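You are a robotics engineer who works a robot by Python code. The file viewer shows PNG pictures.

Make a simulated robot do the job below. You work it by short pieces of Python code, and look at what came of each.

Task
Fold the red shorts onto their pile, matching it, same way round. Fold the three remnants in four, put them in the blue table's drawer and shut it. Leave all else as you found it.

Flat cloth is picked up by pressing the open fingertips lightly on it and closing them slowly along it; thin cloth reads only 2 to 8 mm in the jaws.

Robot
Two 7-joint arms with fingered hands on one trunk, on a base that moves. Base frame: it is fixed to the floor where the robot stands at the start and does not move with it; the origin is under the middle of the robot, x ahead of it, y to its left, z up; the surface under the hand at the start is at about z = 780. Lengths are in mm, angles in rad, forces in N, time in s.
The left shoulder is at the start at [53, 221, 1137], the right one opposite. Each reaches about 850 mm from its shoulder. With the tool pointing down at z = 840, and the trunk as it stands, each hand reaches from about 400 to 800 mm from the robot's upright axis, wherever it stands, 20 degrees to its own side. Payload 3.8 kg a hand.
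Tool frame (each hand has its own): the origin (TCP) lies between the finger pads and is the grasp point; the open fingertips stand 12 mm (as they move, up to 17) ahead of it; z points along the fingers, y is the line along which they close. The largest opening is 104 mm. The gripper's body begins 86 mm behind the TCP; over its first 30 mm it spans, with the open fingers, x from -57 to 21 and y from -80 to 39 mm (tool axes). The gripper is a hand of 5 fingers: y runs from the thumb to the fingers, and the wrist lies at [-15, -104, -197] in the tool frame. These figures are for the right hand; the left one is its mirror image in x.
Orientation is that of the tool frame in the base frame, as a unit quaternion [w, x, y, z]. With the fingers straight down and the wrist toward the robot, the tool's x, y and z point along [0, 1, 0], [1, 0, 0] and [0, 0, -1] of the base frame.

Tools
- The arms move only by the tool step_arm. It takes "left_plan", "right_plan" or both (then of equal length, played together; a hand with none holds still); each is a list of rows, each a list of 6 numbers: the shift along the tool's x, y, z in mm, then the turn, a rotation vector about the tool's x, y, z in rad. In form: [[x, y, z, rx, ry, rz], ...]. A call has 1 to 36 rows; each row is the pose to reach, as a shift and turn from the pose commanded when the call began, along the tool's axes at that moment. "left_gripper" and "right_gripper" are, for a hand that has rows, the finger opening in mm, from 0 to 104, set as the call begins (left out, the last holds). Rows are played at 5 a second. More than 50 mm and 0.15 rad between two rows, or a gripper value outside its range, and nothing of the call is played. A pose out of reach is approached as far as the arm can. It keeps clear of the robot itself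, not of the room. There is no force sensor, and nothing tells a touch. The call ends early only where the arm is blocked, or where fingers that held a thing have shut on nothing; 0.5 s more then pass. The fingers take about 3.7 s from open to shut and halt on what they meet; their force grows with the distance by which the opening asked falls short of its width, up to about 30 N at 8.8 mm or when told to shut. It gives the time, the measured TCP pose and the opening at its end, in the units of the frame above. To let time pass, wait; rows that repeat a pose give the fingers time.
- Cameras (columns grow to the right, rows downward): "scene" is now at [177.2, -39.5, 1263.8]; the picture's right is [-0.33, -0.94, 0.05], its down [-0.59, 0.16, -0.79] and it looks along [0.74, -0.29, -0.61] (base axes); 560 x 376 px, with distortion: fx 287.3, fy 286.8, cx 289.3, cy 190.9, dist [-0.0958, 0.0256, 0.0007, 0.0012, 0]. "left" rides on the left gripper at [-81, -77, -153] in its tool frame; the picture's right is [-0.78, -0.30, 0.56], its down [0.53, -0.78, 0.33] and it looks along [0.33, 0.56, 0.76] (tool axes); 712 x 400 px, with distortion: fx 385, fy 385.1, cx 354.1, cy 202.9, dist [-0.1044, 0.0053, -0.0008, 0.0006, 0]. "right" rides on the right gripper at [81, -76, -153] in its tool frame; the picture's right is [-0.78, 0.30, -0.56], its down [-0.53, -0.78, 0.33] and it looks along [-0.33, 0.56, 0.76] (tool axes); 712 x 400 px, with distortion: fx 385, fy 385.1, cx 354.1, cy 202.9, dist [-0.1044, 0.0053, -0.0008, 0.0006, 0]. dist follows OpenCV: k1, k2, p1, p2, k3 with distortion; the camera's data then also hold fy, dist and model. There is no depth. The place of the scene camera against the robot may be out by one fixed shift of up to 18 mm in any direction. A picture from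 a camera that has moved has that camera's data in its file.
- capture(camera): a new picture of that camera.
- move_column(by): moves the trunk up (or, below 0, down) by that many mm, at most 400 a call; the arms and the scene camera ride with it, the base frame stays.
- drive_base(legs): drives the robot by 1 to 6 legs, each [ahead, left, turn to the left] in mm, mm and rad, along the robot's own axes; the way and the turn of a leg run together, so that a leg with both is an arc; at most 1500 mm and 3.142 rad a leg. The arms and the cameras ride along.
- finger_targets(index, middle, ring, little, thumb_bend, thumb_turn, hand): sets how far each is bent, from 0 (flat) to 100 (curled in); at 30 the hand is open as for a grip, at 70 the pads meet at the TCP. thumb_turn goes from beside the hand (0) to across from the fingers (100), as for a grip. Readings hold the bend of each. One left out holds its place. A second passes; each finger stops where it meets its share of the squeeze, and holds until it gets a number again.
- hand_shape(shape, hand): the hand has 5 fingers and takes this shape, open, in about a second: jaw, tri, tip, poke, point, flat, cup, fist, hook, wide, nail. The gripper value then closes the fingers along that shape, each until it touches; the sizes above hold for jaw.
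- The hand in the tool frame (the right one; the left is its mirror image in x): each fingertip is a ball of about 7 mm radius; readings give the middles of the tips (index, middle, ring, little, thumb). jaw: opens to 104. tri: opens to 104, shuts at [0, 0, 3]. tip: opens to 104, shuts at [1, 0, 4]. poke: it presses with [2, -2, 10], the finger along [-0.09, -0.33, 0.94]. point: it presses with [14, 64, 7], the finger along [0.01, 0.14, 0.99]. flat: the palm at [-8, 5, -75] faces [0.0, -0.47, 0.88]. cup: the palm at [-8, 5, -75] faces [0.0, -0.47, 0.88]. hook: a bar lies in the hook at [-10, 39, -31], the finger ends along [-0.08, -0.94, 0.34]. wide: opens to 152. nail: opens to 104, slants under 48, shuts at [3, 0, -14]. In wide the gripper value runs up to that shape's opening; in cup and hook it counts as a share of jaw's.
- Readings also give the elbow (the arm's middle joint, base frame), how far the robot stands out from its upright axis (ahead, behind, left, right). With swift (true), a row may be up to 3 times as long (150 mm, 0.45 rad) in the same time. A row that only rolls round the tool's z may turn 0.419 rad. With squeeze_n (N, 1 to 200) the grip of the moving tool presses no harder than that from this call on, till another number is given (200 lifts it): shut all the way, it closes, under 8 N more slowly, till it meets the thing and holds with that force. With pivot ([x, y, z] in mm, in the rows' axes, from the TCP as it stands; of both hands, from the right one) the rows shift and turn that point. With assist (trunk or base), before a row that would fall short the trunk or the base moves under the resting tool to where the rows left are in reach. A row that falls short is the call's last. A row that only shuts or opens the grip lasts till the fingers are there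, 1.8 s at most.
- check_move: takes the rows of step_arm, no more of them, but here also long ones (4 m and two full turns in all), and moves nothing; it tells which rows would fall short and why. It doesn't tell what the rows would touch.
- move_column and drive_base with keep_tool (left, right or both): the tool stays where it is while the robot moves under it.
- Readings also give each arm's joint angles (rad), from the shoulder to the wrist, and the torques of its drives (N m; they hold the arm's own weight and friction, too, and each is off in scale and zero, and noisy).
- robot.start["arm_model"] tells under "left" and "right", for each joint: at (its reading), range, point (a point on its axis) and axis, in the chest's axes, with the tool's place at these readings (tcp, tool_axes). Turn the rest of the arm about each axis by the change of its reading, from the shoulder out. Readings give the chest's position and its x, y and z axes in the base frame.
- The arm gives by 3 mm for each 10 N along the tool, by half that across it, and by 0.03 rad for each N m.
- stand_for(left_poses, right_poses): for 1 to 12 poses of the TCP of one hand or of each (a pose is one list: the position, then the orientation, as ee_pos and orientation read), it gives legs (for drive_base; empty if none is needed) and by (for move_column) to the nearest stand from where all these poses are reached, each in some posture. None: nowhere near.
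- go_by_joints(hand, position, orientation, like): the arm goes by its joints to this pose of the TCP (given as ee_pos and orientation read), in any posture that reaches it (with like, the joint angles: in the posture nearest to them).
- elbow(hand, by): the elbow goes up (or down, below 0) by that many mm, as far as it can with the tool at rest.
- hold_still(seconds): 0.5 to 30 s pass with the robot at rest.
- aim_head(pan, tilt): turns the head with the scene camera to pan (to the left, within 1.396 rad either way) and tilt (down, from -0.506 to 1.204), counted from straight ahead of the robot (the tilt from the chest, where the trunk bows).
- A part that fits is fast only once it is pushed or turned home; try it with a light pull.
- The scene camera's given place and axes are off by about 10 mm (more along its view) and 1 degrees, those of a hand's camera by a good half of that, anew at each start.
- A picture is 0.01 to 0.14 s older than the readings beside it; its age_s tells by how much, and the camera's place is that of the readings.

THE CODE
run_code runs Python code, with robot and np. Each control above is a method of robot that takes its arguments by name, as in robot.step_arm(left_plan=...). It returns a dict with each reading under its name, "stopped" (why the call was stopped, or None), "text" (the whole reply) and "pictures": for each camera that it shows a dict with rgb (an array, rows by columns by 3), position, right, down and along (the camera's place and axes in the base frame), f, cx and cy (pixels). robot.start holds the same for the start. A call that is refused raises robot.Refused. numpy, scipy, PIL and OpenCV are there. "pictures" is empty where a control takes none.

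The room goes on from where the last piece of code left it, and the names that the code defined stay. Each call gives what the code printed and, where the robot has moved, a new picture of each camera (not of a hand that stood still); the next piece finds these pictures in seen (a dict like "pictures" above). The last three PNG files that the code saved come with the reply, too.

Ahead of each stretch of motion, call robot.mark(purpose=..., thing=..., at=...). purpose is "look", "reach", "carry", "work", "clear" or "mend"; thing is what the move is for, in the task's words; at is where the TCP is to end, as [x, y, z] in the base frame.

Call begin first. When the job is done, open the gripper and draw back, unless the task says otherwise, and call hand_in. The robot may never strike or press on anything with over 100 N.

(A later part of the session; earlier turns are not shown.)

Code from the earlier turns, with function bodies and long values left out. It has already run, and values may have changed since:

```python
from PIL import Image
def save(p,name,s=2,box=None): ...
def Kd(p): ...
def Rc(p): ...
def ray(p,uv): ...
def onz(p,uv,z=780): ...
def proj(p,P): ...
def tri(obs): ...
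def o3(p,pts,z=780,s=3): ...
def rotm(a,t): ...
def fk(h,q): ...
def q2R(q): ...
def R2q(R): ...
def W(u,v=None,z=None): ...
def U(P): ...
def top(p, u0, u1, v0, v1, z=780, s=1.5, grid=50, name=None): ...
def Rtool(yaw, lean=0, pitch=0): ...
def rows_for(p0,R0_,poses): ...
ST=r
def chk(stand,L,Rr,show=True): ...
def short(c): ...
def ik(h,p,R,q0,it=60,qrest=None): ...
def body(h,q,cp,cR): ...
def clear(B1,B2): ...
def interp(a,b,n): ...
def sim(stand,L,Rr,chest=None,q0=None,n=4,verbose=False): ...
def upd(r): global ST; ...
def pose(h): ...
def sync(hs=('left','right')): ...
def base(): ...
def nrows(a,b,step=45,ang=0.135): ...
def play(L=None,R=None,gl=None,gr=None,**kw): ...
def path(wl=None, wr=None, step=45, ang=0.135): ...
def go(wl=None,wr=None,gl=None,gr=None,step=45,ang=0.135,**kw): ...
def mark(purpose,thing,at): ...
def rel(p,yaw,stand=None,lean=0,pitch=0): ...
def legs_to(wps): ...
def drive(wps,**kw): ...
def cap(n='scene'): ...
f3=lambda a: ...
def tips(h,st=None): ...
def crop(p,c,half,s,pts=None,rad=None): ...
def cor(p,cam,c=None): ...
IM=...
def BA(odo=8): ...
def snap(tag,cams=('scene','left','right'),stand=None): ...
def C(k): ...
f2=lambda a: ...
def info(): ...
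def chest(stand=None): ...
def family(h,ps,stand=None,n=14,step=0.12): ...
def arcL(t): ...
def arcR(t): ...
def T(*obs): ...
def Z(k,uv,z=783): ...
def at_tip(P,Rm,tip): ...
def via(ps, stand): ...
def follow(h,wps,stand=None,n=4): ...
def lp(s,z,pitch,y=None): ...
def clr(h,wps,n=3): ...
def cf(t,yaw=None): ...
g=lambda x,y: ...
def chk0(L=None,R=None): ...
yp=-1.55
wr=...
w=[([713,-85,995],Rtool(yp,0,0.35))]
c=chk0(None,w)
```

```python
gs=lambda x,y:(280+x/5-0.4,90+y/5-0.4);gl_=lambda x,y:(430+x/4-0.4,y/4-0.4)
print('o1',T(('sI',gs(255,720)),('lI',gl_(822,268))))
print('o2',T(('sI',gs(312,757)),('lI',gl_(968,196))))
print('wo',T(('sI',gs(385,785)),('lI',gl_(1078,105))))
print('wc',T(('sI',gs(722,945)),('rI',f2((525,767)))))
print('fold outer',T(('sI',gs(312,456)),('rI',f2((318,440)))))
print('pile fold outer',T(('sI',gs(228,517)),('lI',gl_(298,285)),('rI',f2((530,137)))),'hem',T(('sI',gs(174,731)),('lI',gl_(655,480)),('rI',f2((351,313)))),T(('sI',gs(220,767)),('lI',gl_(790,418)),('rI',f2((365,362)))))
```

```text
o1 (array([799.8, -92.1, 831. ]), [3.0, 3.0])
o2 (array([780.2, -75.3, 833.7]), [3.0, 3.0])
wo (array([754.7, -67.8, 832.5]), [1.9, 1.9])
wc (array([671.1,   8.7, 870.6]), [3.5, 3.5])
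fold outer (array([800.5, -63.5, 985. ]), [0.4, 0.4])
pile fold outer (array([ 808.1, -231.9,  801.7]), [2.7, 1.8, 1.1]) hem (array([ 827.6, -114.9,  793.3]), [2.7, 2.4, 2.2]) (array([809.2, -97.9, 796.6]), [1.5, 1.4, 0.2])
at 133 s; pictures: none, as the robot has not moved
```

```python
wr=[([713,-88,972],Rtool(yp,0,0.35)),([713,-102,961],Rtool(yp,0,0.35)),([713,-127,947],Rtool(yp,0,0.35)),([712,-162,923],Rtool(yp,0,0.35)),([712,-196,892],Rtool(yp,0,0.33)),([711,-221,864],Rtool(yp,0,0.3)),([711,-232,846],Rtool(yp,0,0.27))]
c=chk0(None,wr);assert c=='OK',c
go(None,wr,step=14)
snap('J',stand=4);save(IM['rJ'][0],'b.png',2);save(IM['lJ'][0],'a.png',4,(430,0,712,200));save(IM['sJ'][0],'c.png',6,(290,130,470,310))
```

```text
right at [ 710.9 -231.8  845.8] err [-0.1  0.2 -0.2] rot 0.005 gap 0.0 elbow [ 484.   66. 1020.]
at 139 s; pictures: scene, right, b.png, a.png, c.png
```

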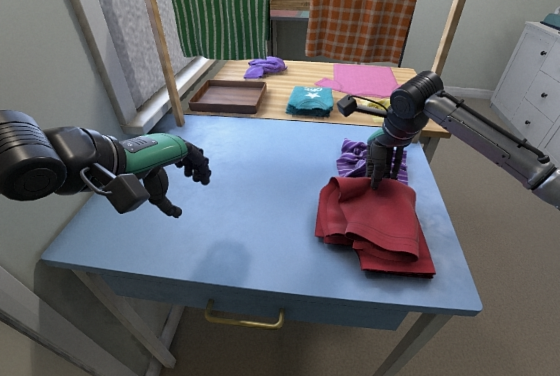

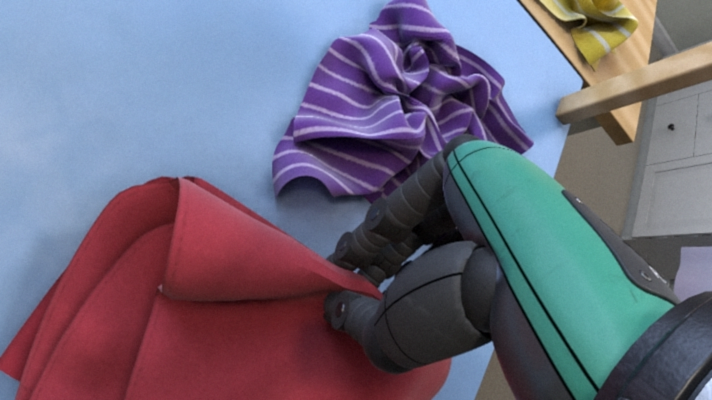

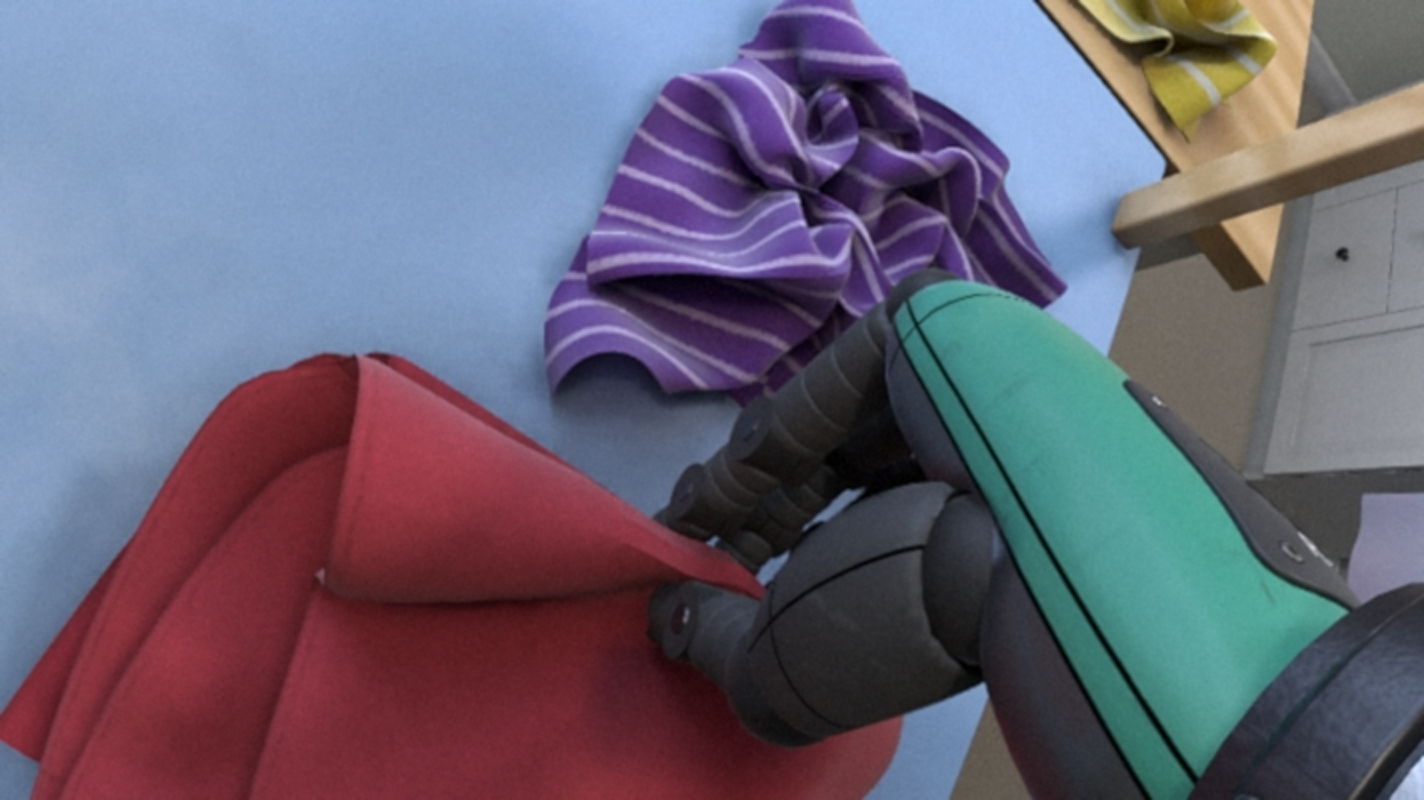

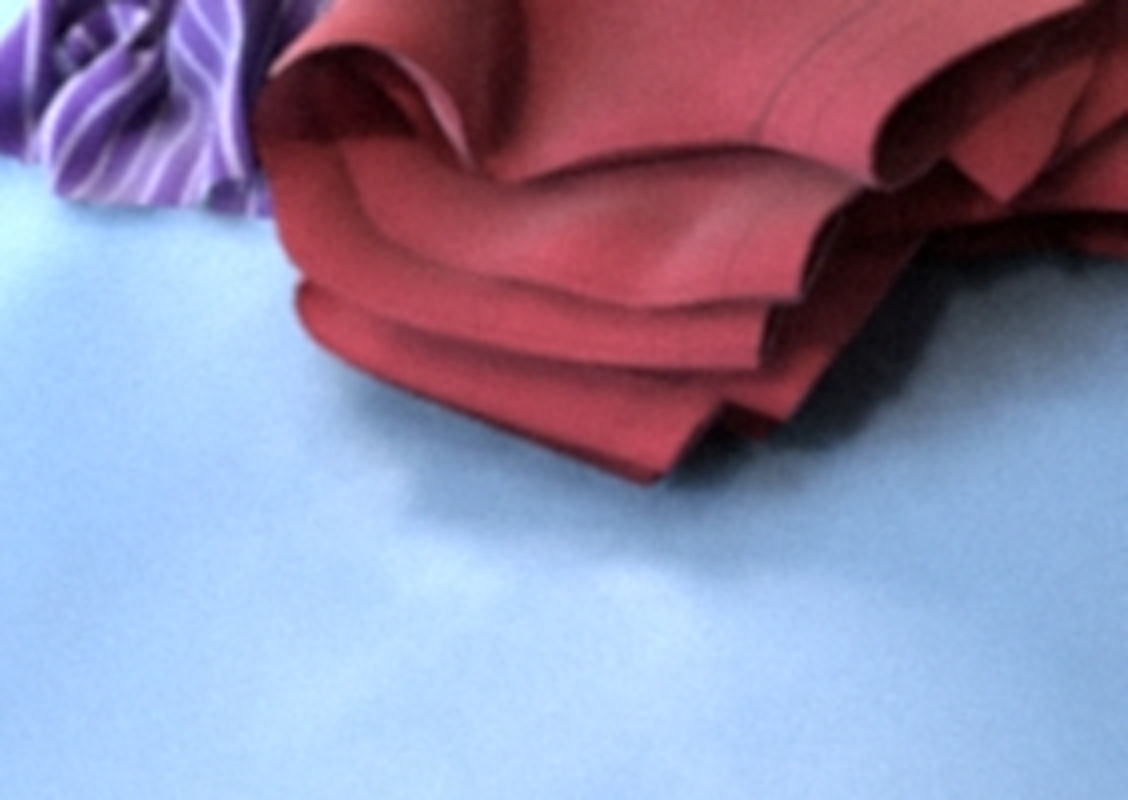

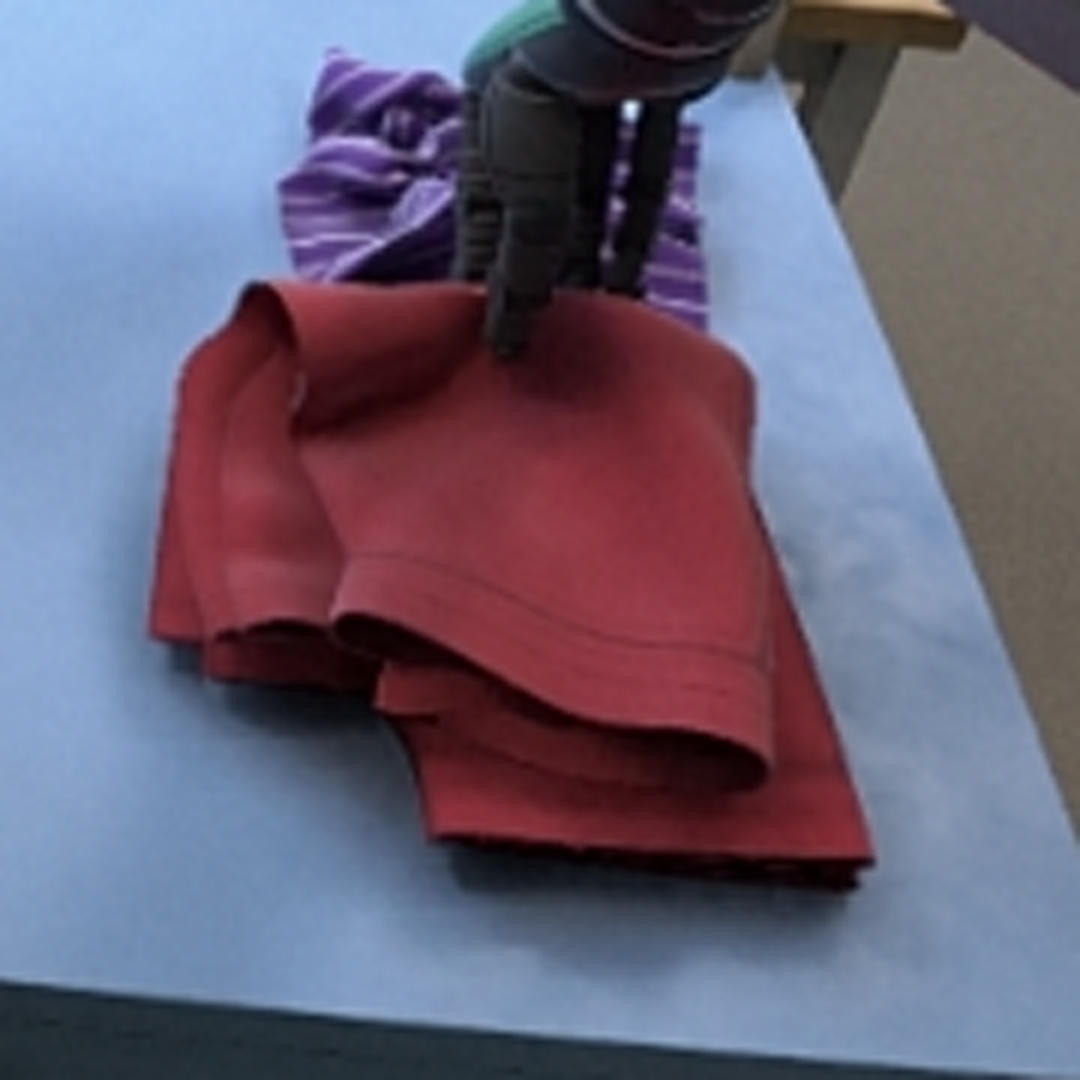

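```python
gs=lambda x,y:(290+x/6-0.4,130+y/6-0.4)
print('o1',T(('sJ',gs(203,640)),('lJ',gl_(760,366))))
print('o2',T(('sJ',gs(222,630)),('lJ',gl_(800,300))))
print('wo top',T(('sJ',gs(331,622)),('lJ',gl_(873,172))))
print('wo low',T(('sJ',gs(376,708)),('lJ',gl_(1003,203))))
print('wc',Z('sJ',gs(772,770),815))
print('fold outer',T(('sJ',gs(248,285)),('lJ',gl_(272,72)),('rJ',f2((358,357)))))
print('kink',T(('sJ',gs(298,415)),('lJ',gl_(474,168)),('rJ',f2((318,576)))))
a=top(C('sJ'),570,870,-300,0,z=815,s=3,grid=20)
Image.fromarray((255*(a/255.)**0.7).astype(np.uint8)).save('c.png')
```

```text
o1 (array([ 810.8, -100.6,  812.5]), [1.6, 1.6])
o2 (array([806.6, -91.9, 828.5]), [1.8, 1.8])
wo top (array([773.5, -97.6, 828.4]), [2.4, 2.4])
wo low (array([757.3, -83.1, 807.9]), [1.6, 1.6])
wc [[641.1 -67.7 815. ]]
fold outer (array([ 798.1, -223.6,  858.3]), [2.2, 4.7, 3.3])
kink (array([ 782. , -186.7,  826.4]), [4.7, 4.3, 1.2])
at 139 s; pictures: c.png
```

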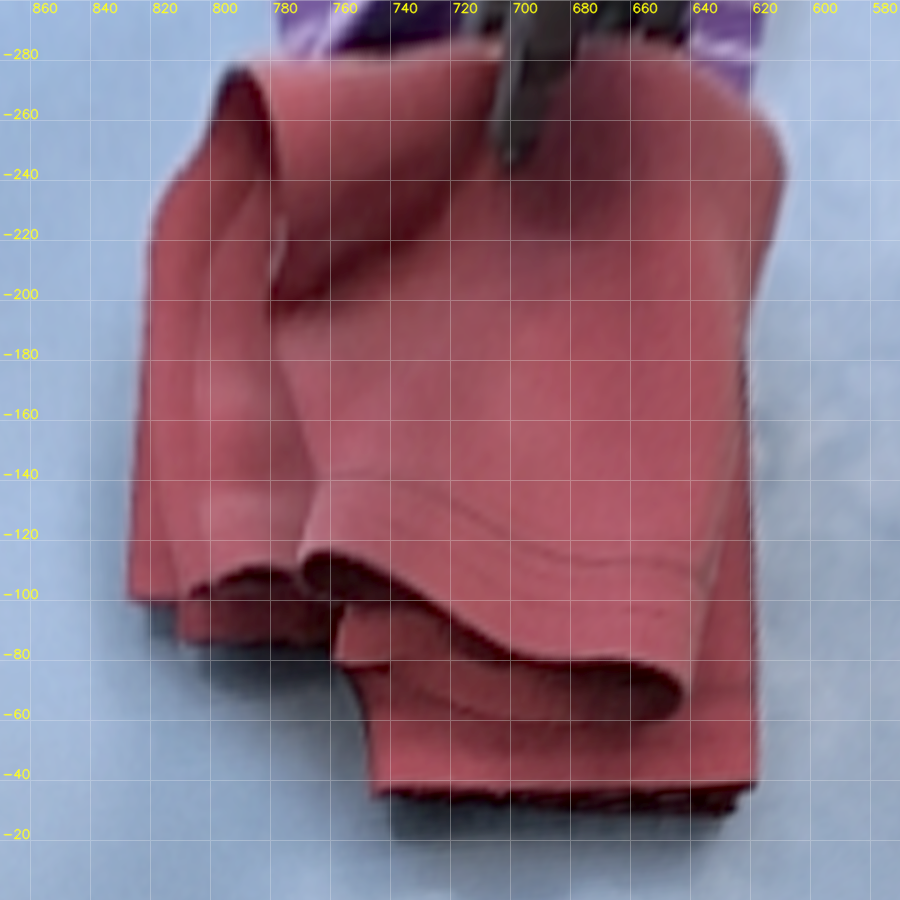

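```python
R1=Rtool(yp,0,0.12)
go(None,[([710,-224,834],Rtool(yp,0,0.2)),([709,-214,824],R1)],step=7,ang=0.05)
mark('clear','the red shorts',[709,-225,900])
Rr=[([709,-214-k,824],R1) for k in(1,4,8,11,14,16,17)]+[([709,-231,836],R1),([709,-229,855],R1),([709,-222,880],Rtool(yp,0,0.08)),([709,-210,905],Rtool(yp,0,0.03))]
play(None,Rr,gr=44)
snap('K',stand=4);save(IM['rK'][0],'b.png',2);save(IM['lK'][0],'a.png',4,(430,0,712,200));save(IM['sK'][0],'c.png',6,(290,130,470,310))
```

```text
right at [ 709.8 -215.8  829.1] err [ 0.8 -1.8  5.1] rot 0.007 gap 0.0 elbow [ 453.   90. 1010.]
right at [ 708.7 -209.5  905.2] err [-0.3  0.5  0.2] rot 0.003 gap 45.4 elbow [ 442.   90. 1029.]
at 143 s; pictures: scene, right, b.png, a.png, c.png
```

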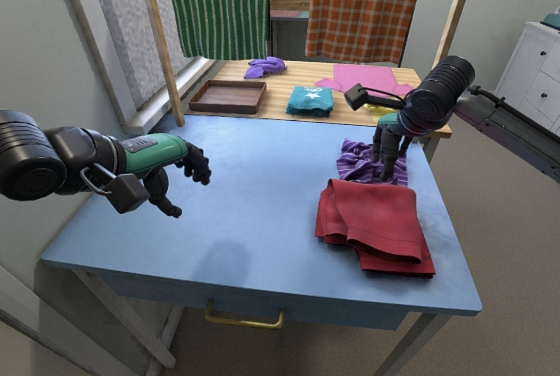

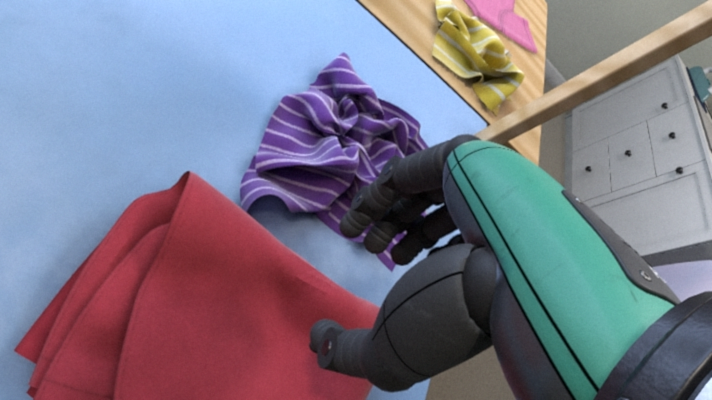

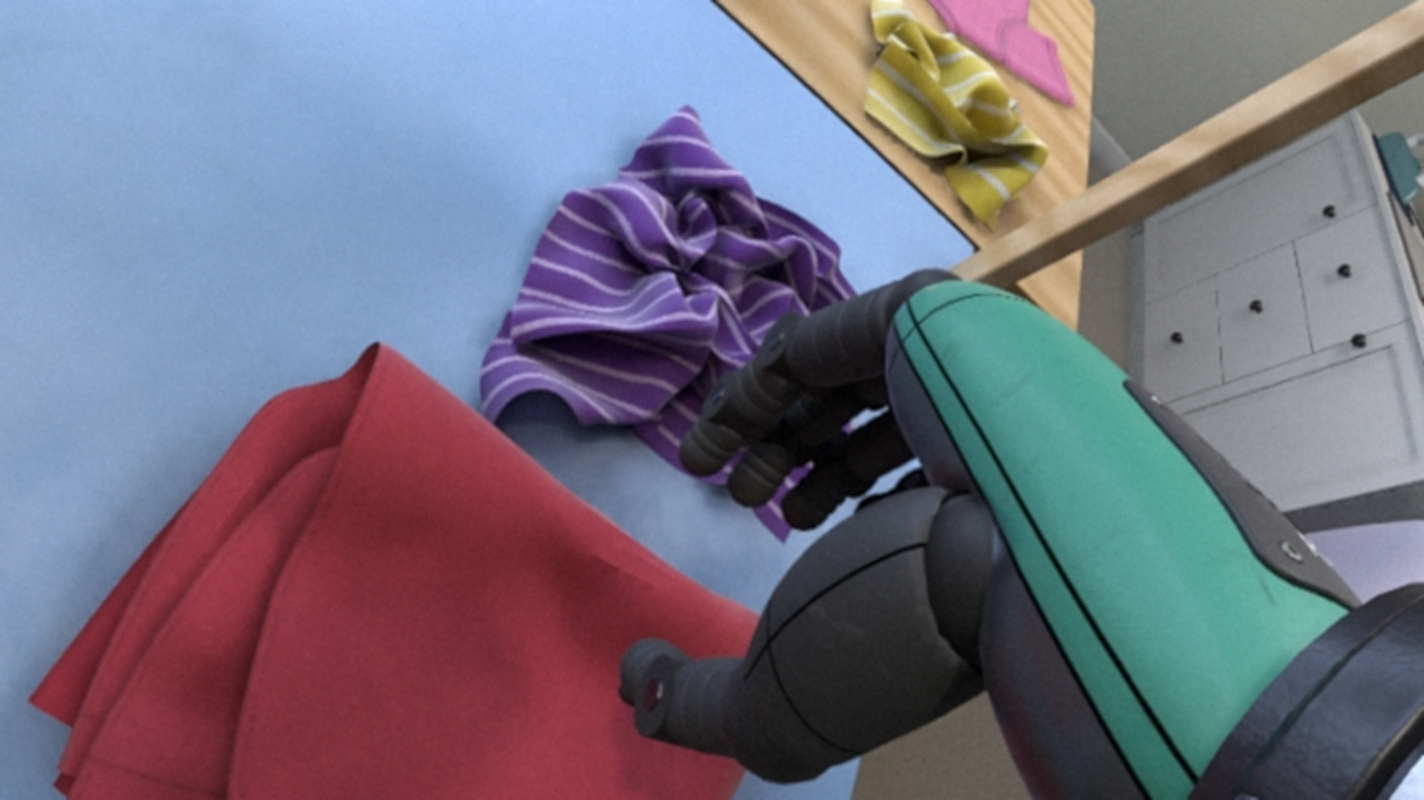

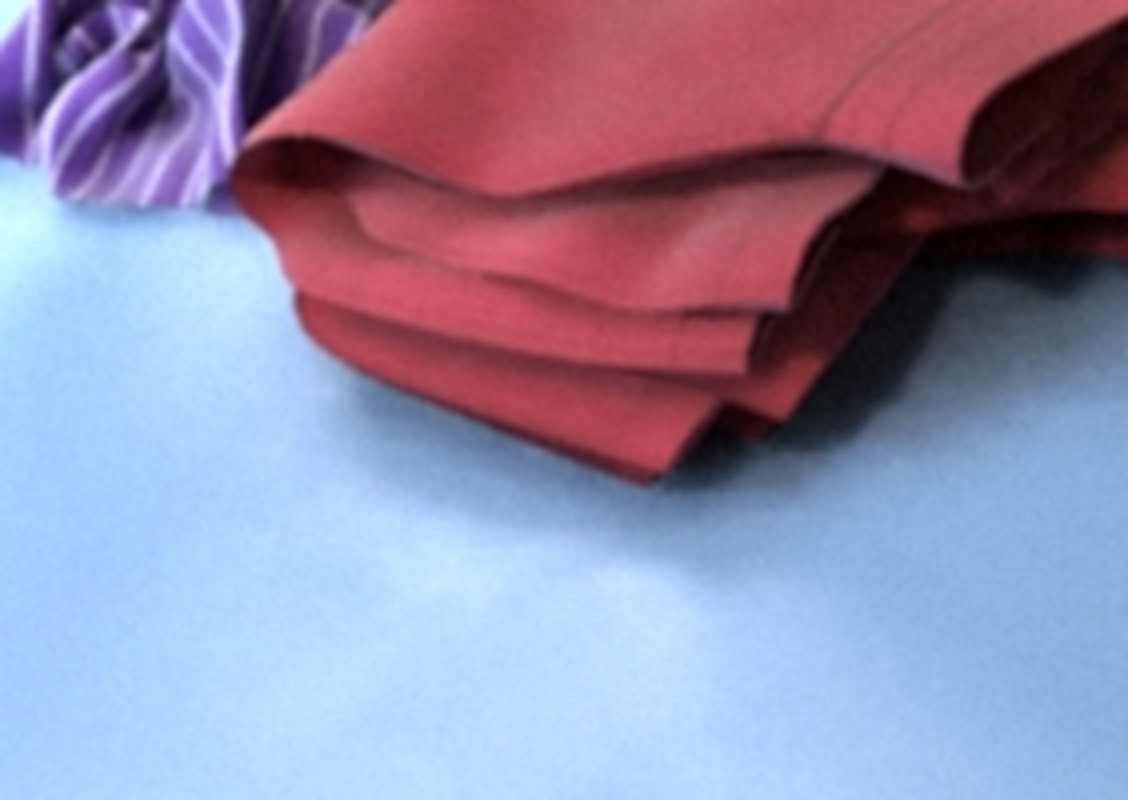

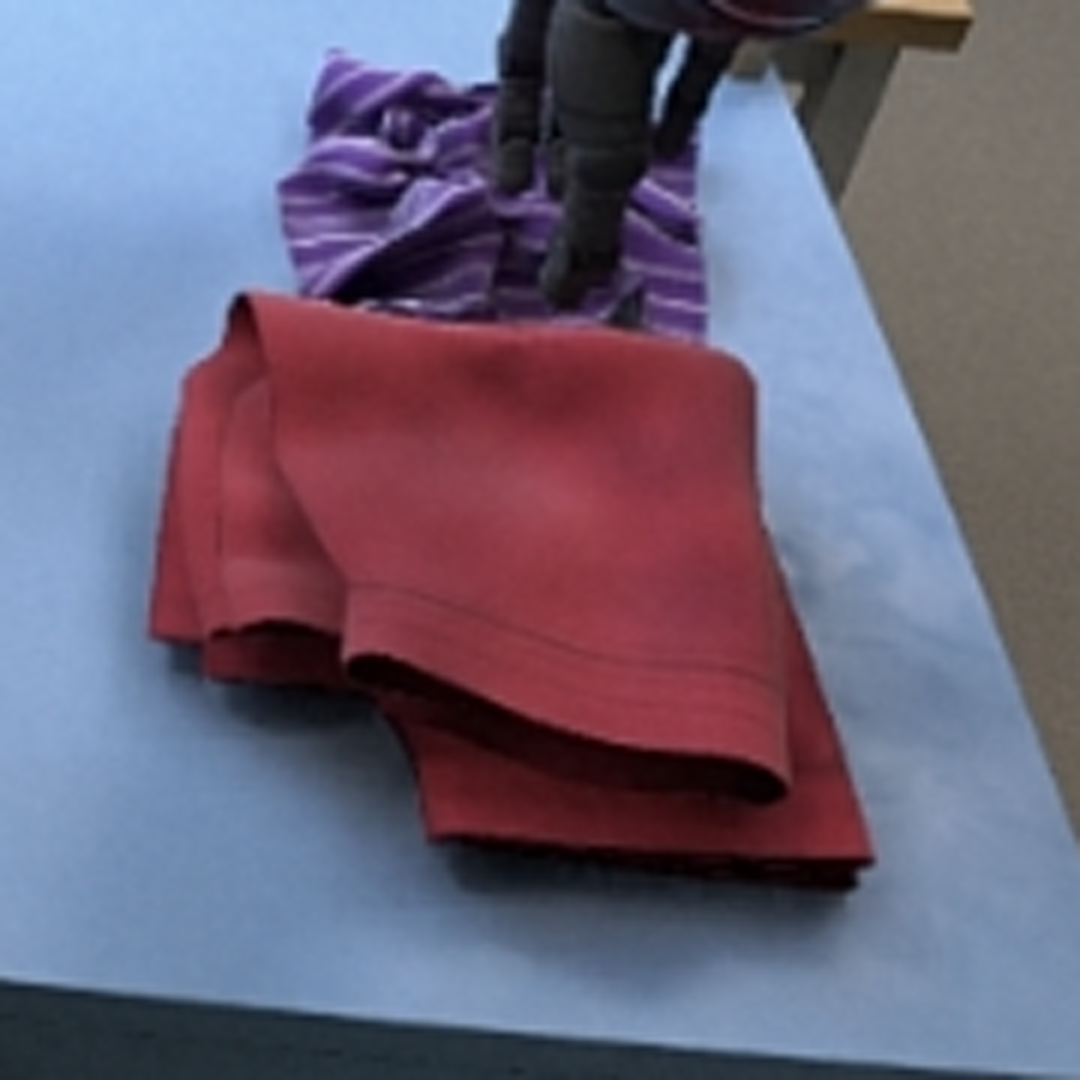

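```python
print('o1',T(('sK',gs(203,640)),('lK',gl_(748,372))))
print('wo top',T(('sK',gs(342,662)),('lK',gl_(962,180))))
print('wc',Z('sK',gs(790,785),815))
print('fold outer',T(('sK',gs(238,296)),('lK',gl_(240,152)),('rK',f2((376,343)))))
a=top(C('sK'),570,870,-300,0,z=815,s=2.6,grid=20);b=top(C('rK'),570,870,-300,0,z=822,s=2.6,grid=20)
Image.fromarray((255*(np.hstack([a,b])/255.)**0.7).astype(np.uint8)).save('c.png')
```

```text
o1 (array([ 810.4, -103.7,  809. ]), [1.3, 1.3])
wo top (array([771. , -82.2, 827.8]), [3.1, 3.1])
wc [[636.7 -62.8 815. ]]
fold outer (array([ 800.7, -241.3,  837. ]), [0.9, 1.8, 1.0])
at 143 s; pictures: c.png
```

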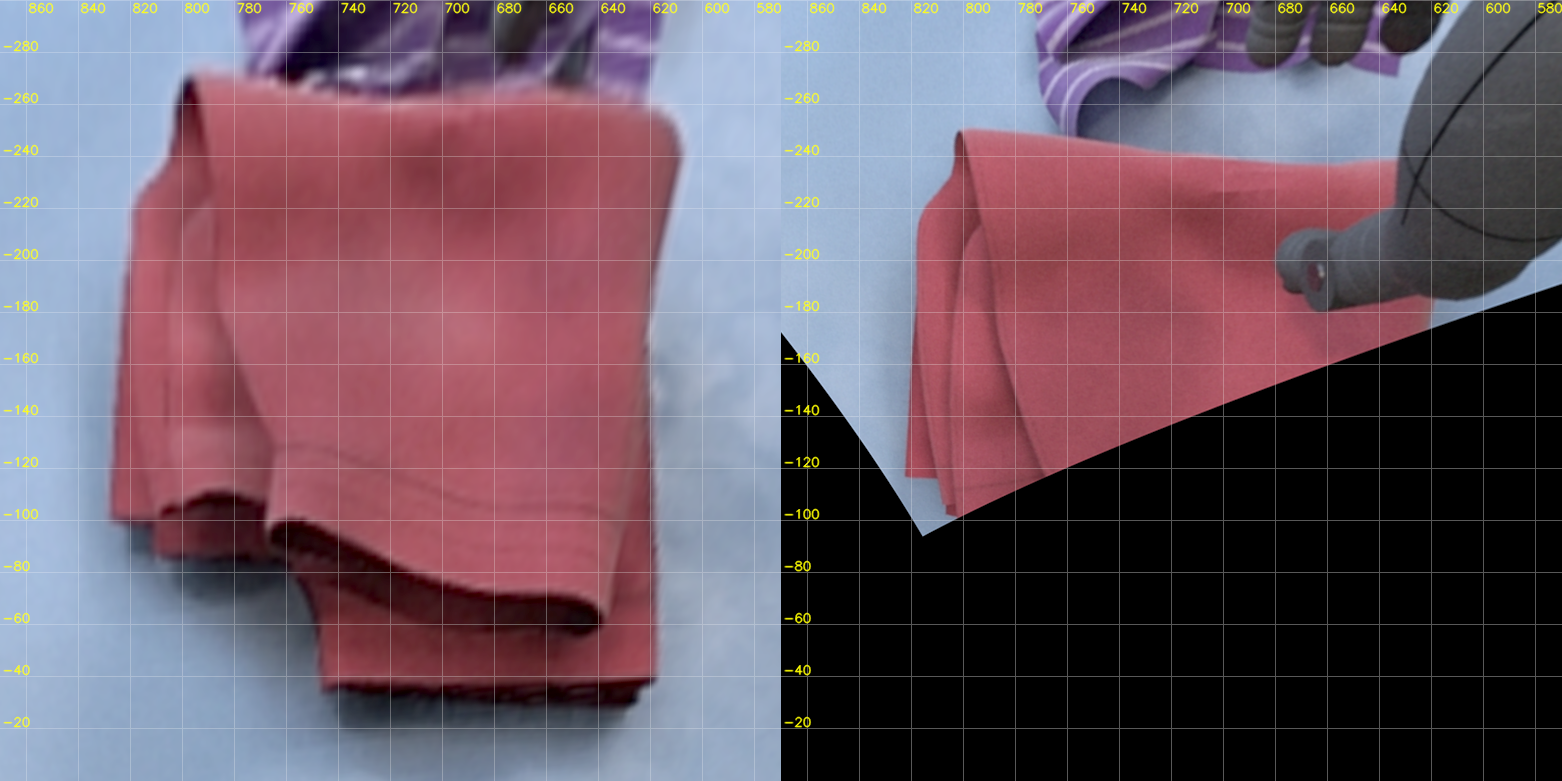

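```python
R1=Rtool(-1.62,0,0.15);print(ST['right_fingertips'])
wr=[([735,-100,880],Rtool(-1.6,0,0.1)),([739,-79,845],R1),([739,-79,824],R1)]
c=chk0(None,wr+[([713,-51,820],R1)]);assert c=='OK',c
mark('work','the red shorts',[713,-51,822])
go(None,wr,step=[40,25,8]);info()
```

```text
[[6.1, 29.2, 3.8], [-11.1, 28.5, 3.8], [-27.1, 29.9, -0.1], [-41.8, 31.2, -10.9], [0.3, -29.5, 3.0]]
right at [739.3 -79.9 828.5] err [ 0.3 -0.9  4.5] rot 0.008 gap 45.1 elbow [ 425.  120. 1004.]
left tq [11.44, 1.47, 8.71, 2.72, -0.51, 0.76, 0.03] bend [50.0, 51.0, 51.0, 50.0, 52.0, 100.0] tipz [937.3 937.  940.9 952.4 921.2]
right tq [6.56, 5.12, 3.05, 2.65, 0.3, -0.04, 0.04] bend [54.0, 54.0, 53.0, 53.0, 52.0, 100.0] tipz [814.  814.7 817.1 827.8 822.7]
at 145 s; pictures: scene, right
```

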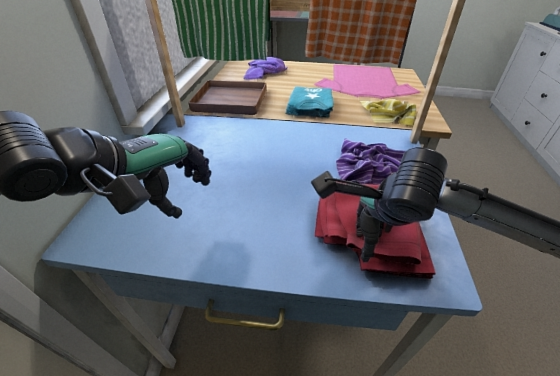

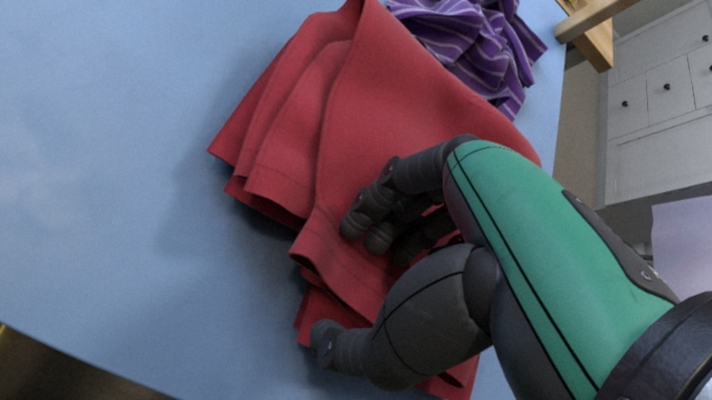

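```python
go(None,[([739,-79,827.5],R1),([725,-65,827],R1)],step=5);info()
snap('L',stand=4);save(IM['rL'][0],'b.png',2);save(IM['lL'][0],'a.png',4,(430,0,712,200));save(IM['sL'][0],'c.png',6,(290,130,470,310))
```

```text
right at [725.7 -65.9 829.1] err [ 0.7 -0.9  2.1] rot 0.007 gap 45.1 elbow [ 409.  132. 1012.]
left tq [11.46, 1.59, 8.69, 2.71, -0.55, 0.74, 0.09] bend [50.0, 51.0, 51.0, 50.0, 52.0, 100.0] tipz [937.2 936.9 940.8 952.3 921.1]
right tq [7.45, 6.35, 4.42, 2.65, -0.04, -0.47, -0.02] bend [52.0, 53.0, 53.0, 53.0, 52.0, 100.0] tipz [813.8 813.2 817.7 828.4 823.4]
at 147 s; pictures: scene, right, b.png, a.png, c.png
```

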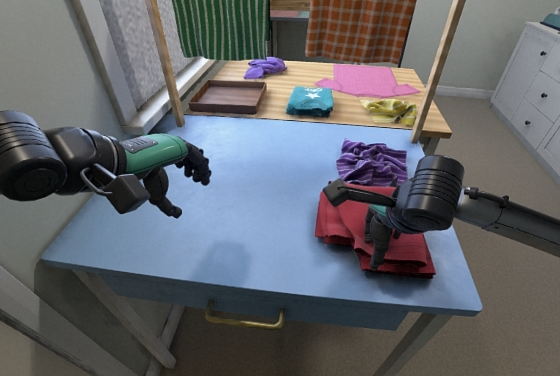

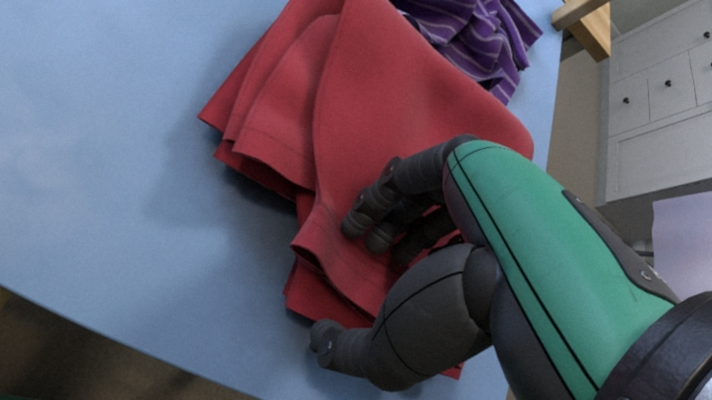

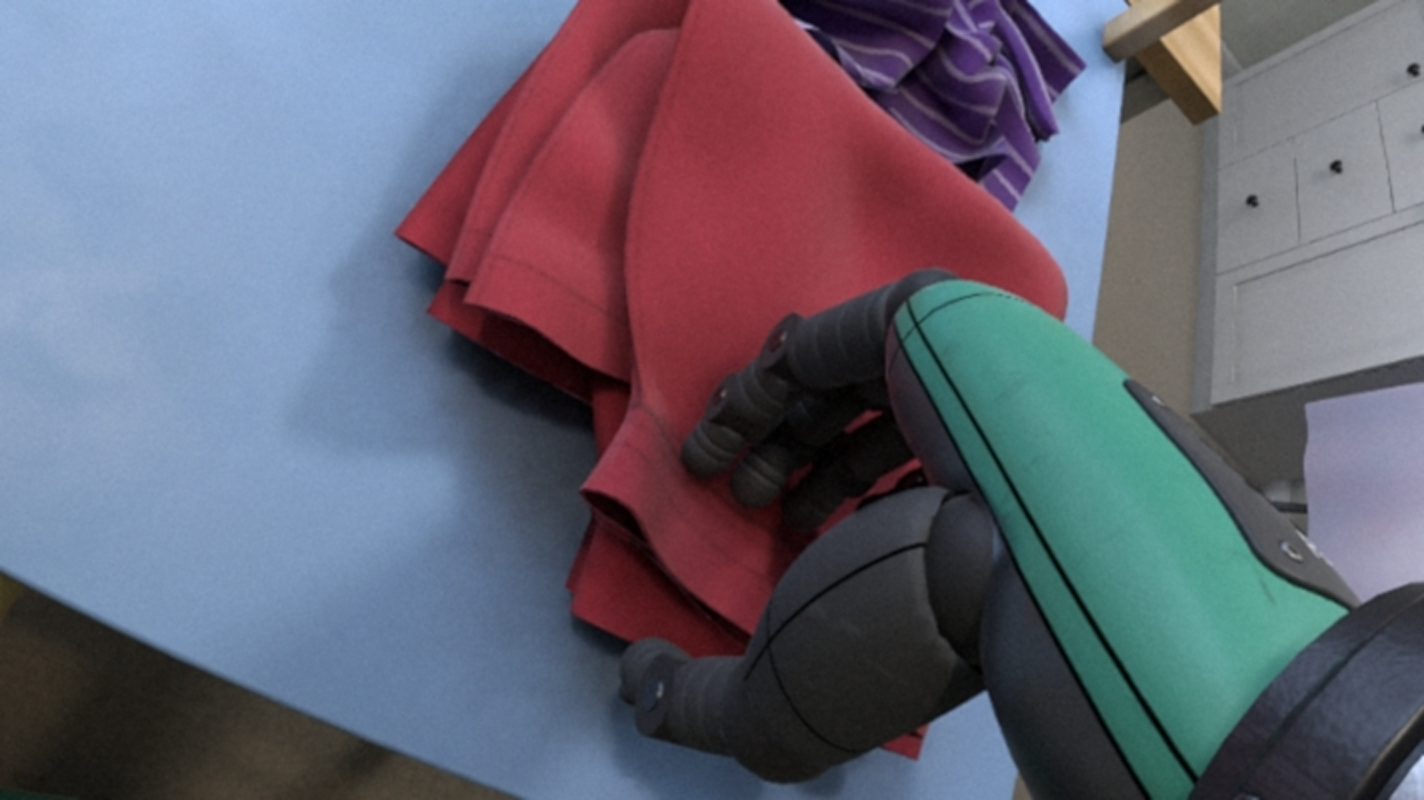

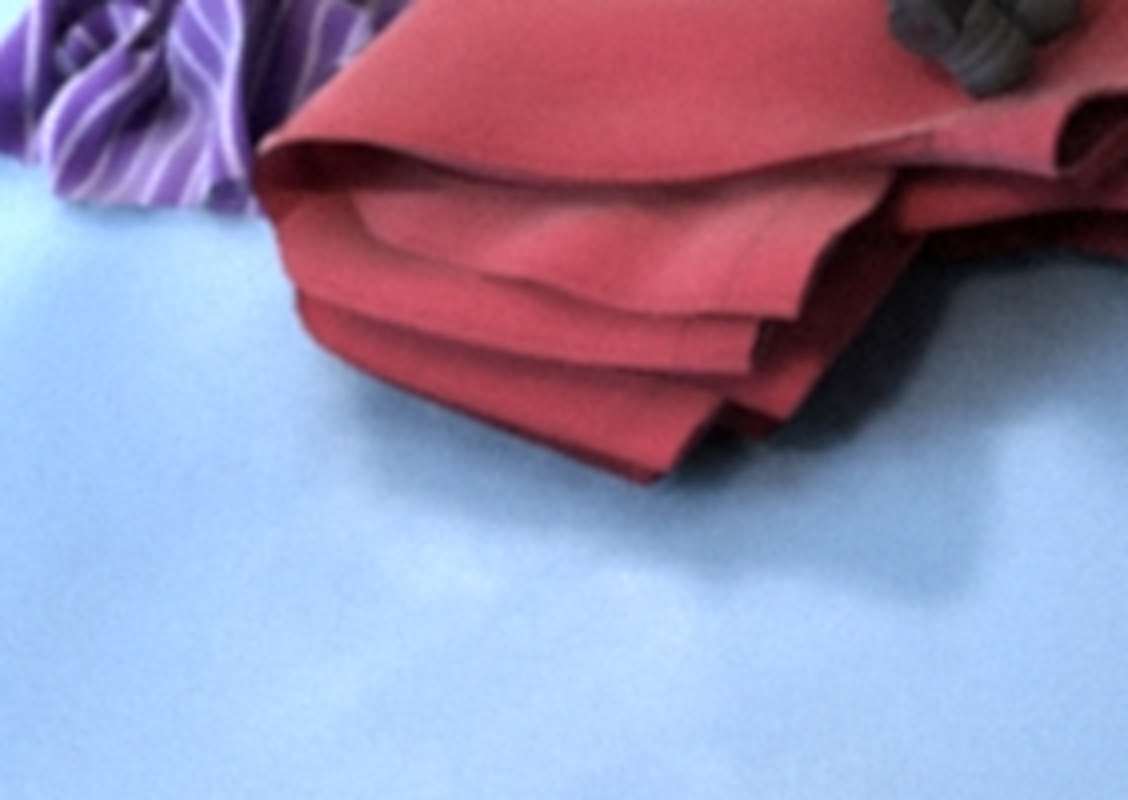

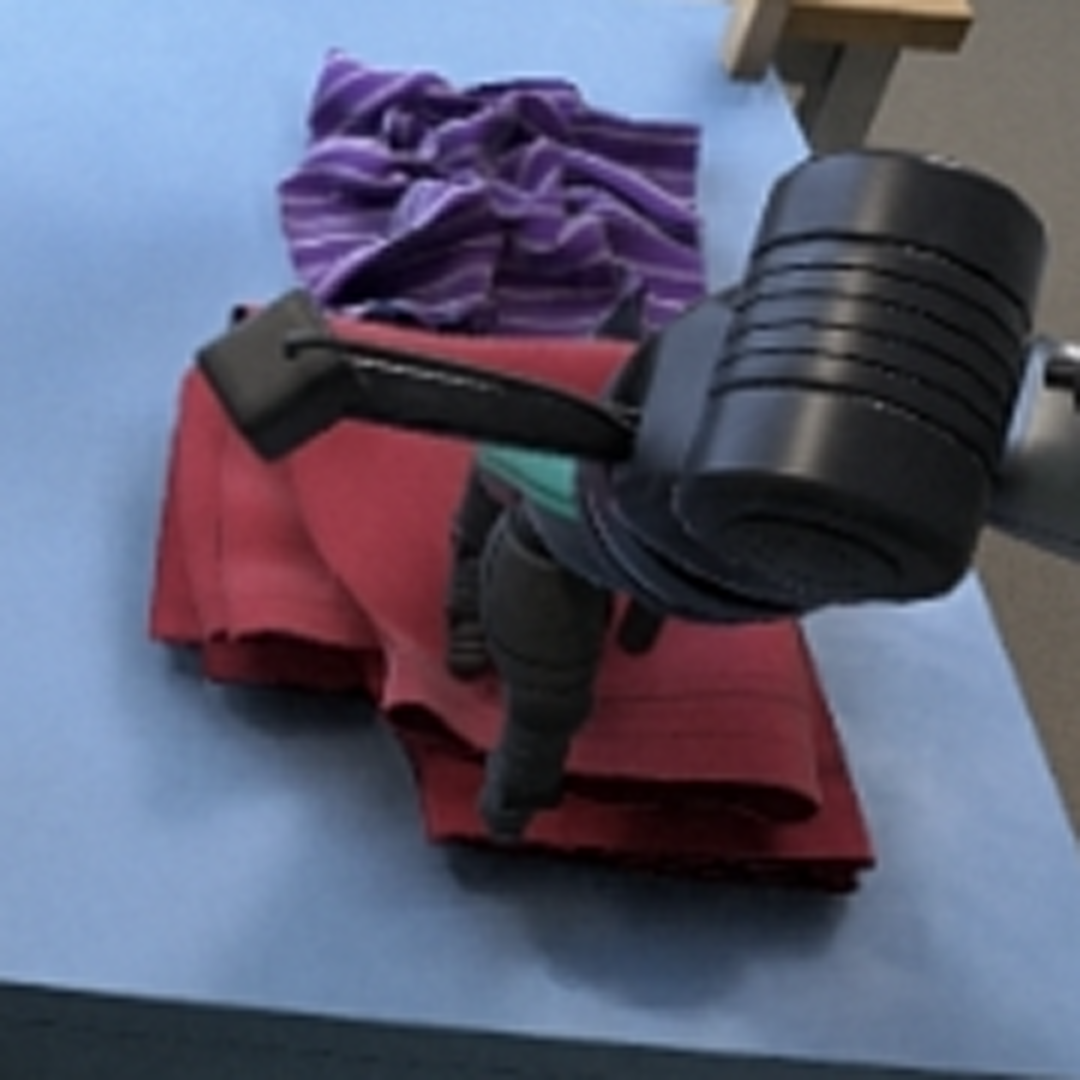

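```python
go(None,[([712,-52,826.5],R1)],step=5)
mark('clear','the red shorts',[640,-10,930])
wr=[([712,-52,845],R1),([690,-30,900],Rtool(-1.6,0,0.05)),([640,-10,940],Rtool(-1.55,0,-0.05))]
c=chk0(None,wr);assert c=='OK',c
go(None,wr,step=[9,30,40])
snap('M',stand=4);save(IM['rM'][0],'b.png',2);save(IM['lM'][0],'a.png',4,(430,0,712,200));save(IM['sM'][0],'c.png',6,(290,130,470,310))
```

```text
right at [713.5 -53.3 829.1] err [ 1.5 -1.3  2.6] rot 0.009 gap 43.5 elbow [ 395.  142. 1022.]
Traceback (most recent call last):
  File "code69", line 5, in <module>
    c=chk0(None,wr);assert c=='OK',c
                           ^^^^^^^
AssertionError: right: row 3 (row 3: joint 4 at its end (1 is at the shoulder); short by 68.0 mm and 0.105 rad; the last pose is in reach with the trunk moved by 100.0 mm; w
at 149 s; pictures: scene, right
```

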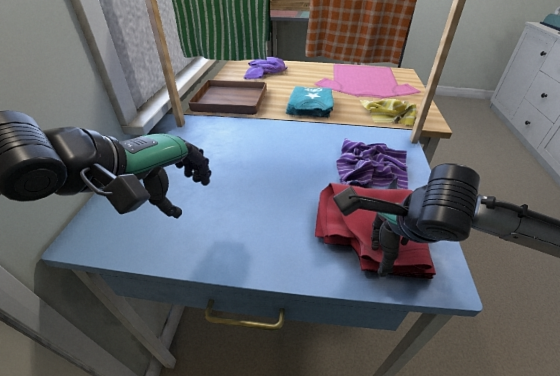

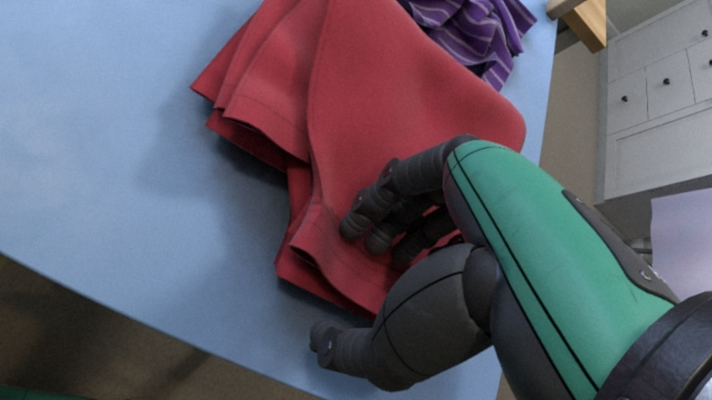

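```python
wr=[([712,-52,845],R1),([695,-62,900],Rtool(-1.6,0,0.08)),([650,-100,960],Rtool(-1.5,0,0.0))]
c=chk0(None,wr);assert c=='OK',c
mark('clear','the red shorts',wr[-1][0])
go(None,wr,step=[9,30,40])
snap('M',stand=4);save(IM['rM'][0],'b.png',2);save(IM['lM'][0],'a.png',4,(430,0,712,200));save(IM['sM'][0],'c.png',6,(290,130,470,310))
```

```text
right at [650.5 -99.  959.6] err [ 0.5  1.  -0.4] rot 0.007 gap 44.0 elbow [ 351.  173. 1105.]
at 151 s; pictures: scene, right, b.png, a.png, c.png
```

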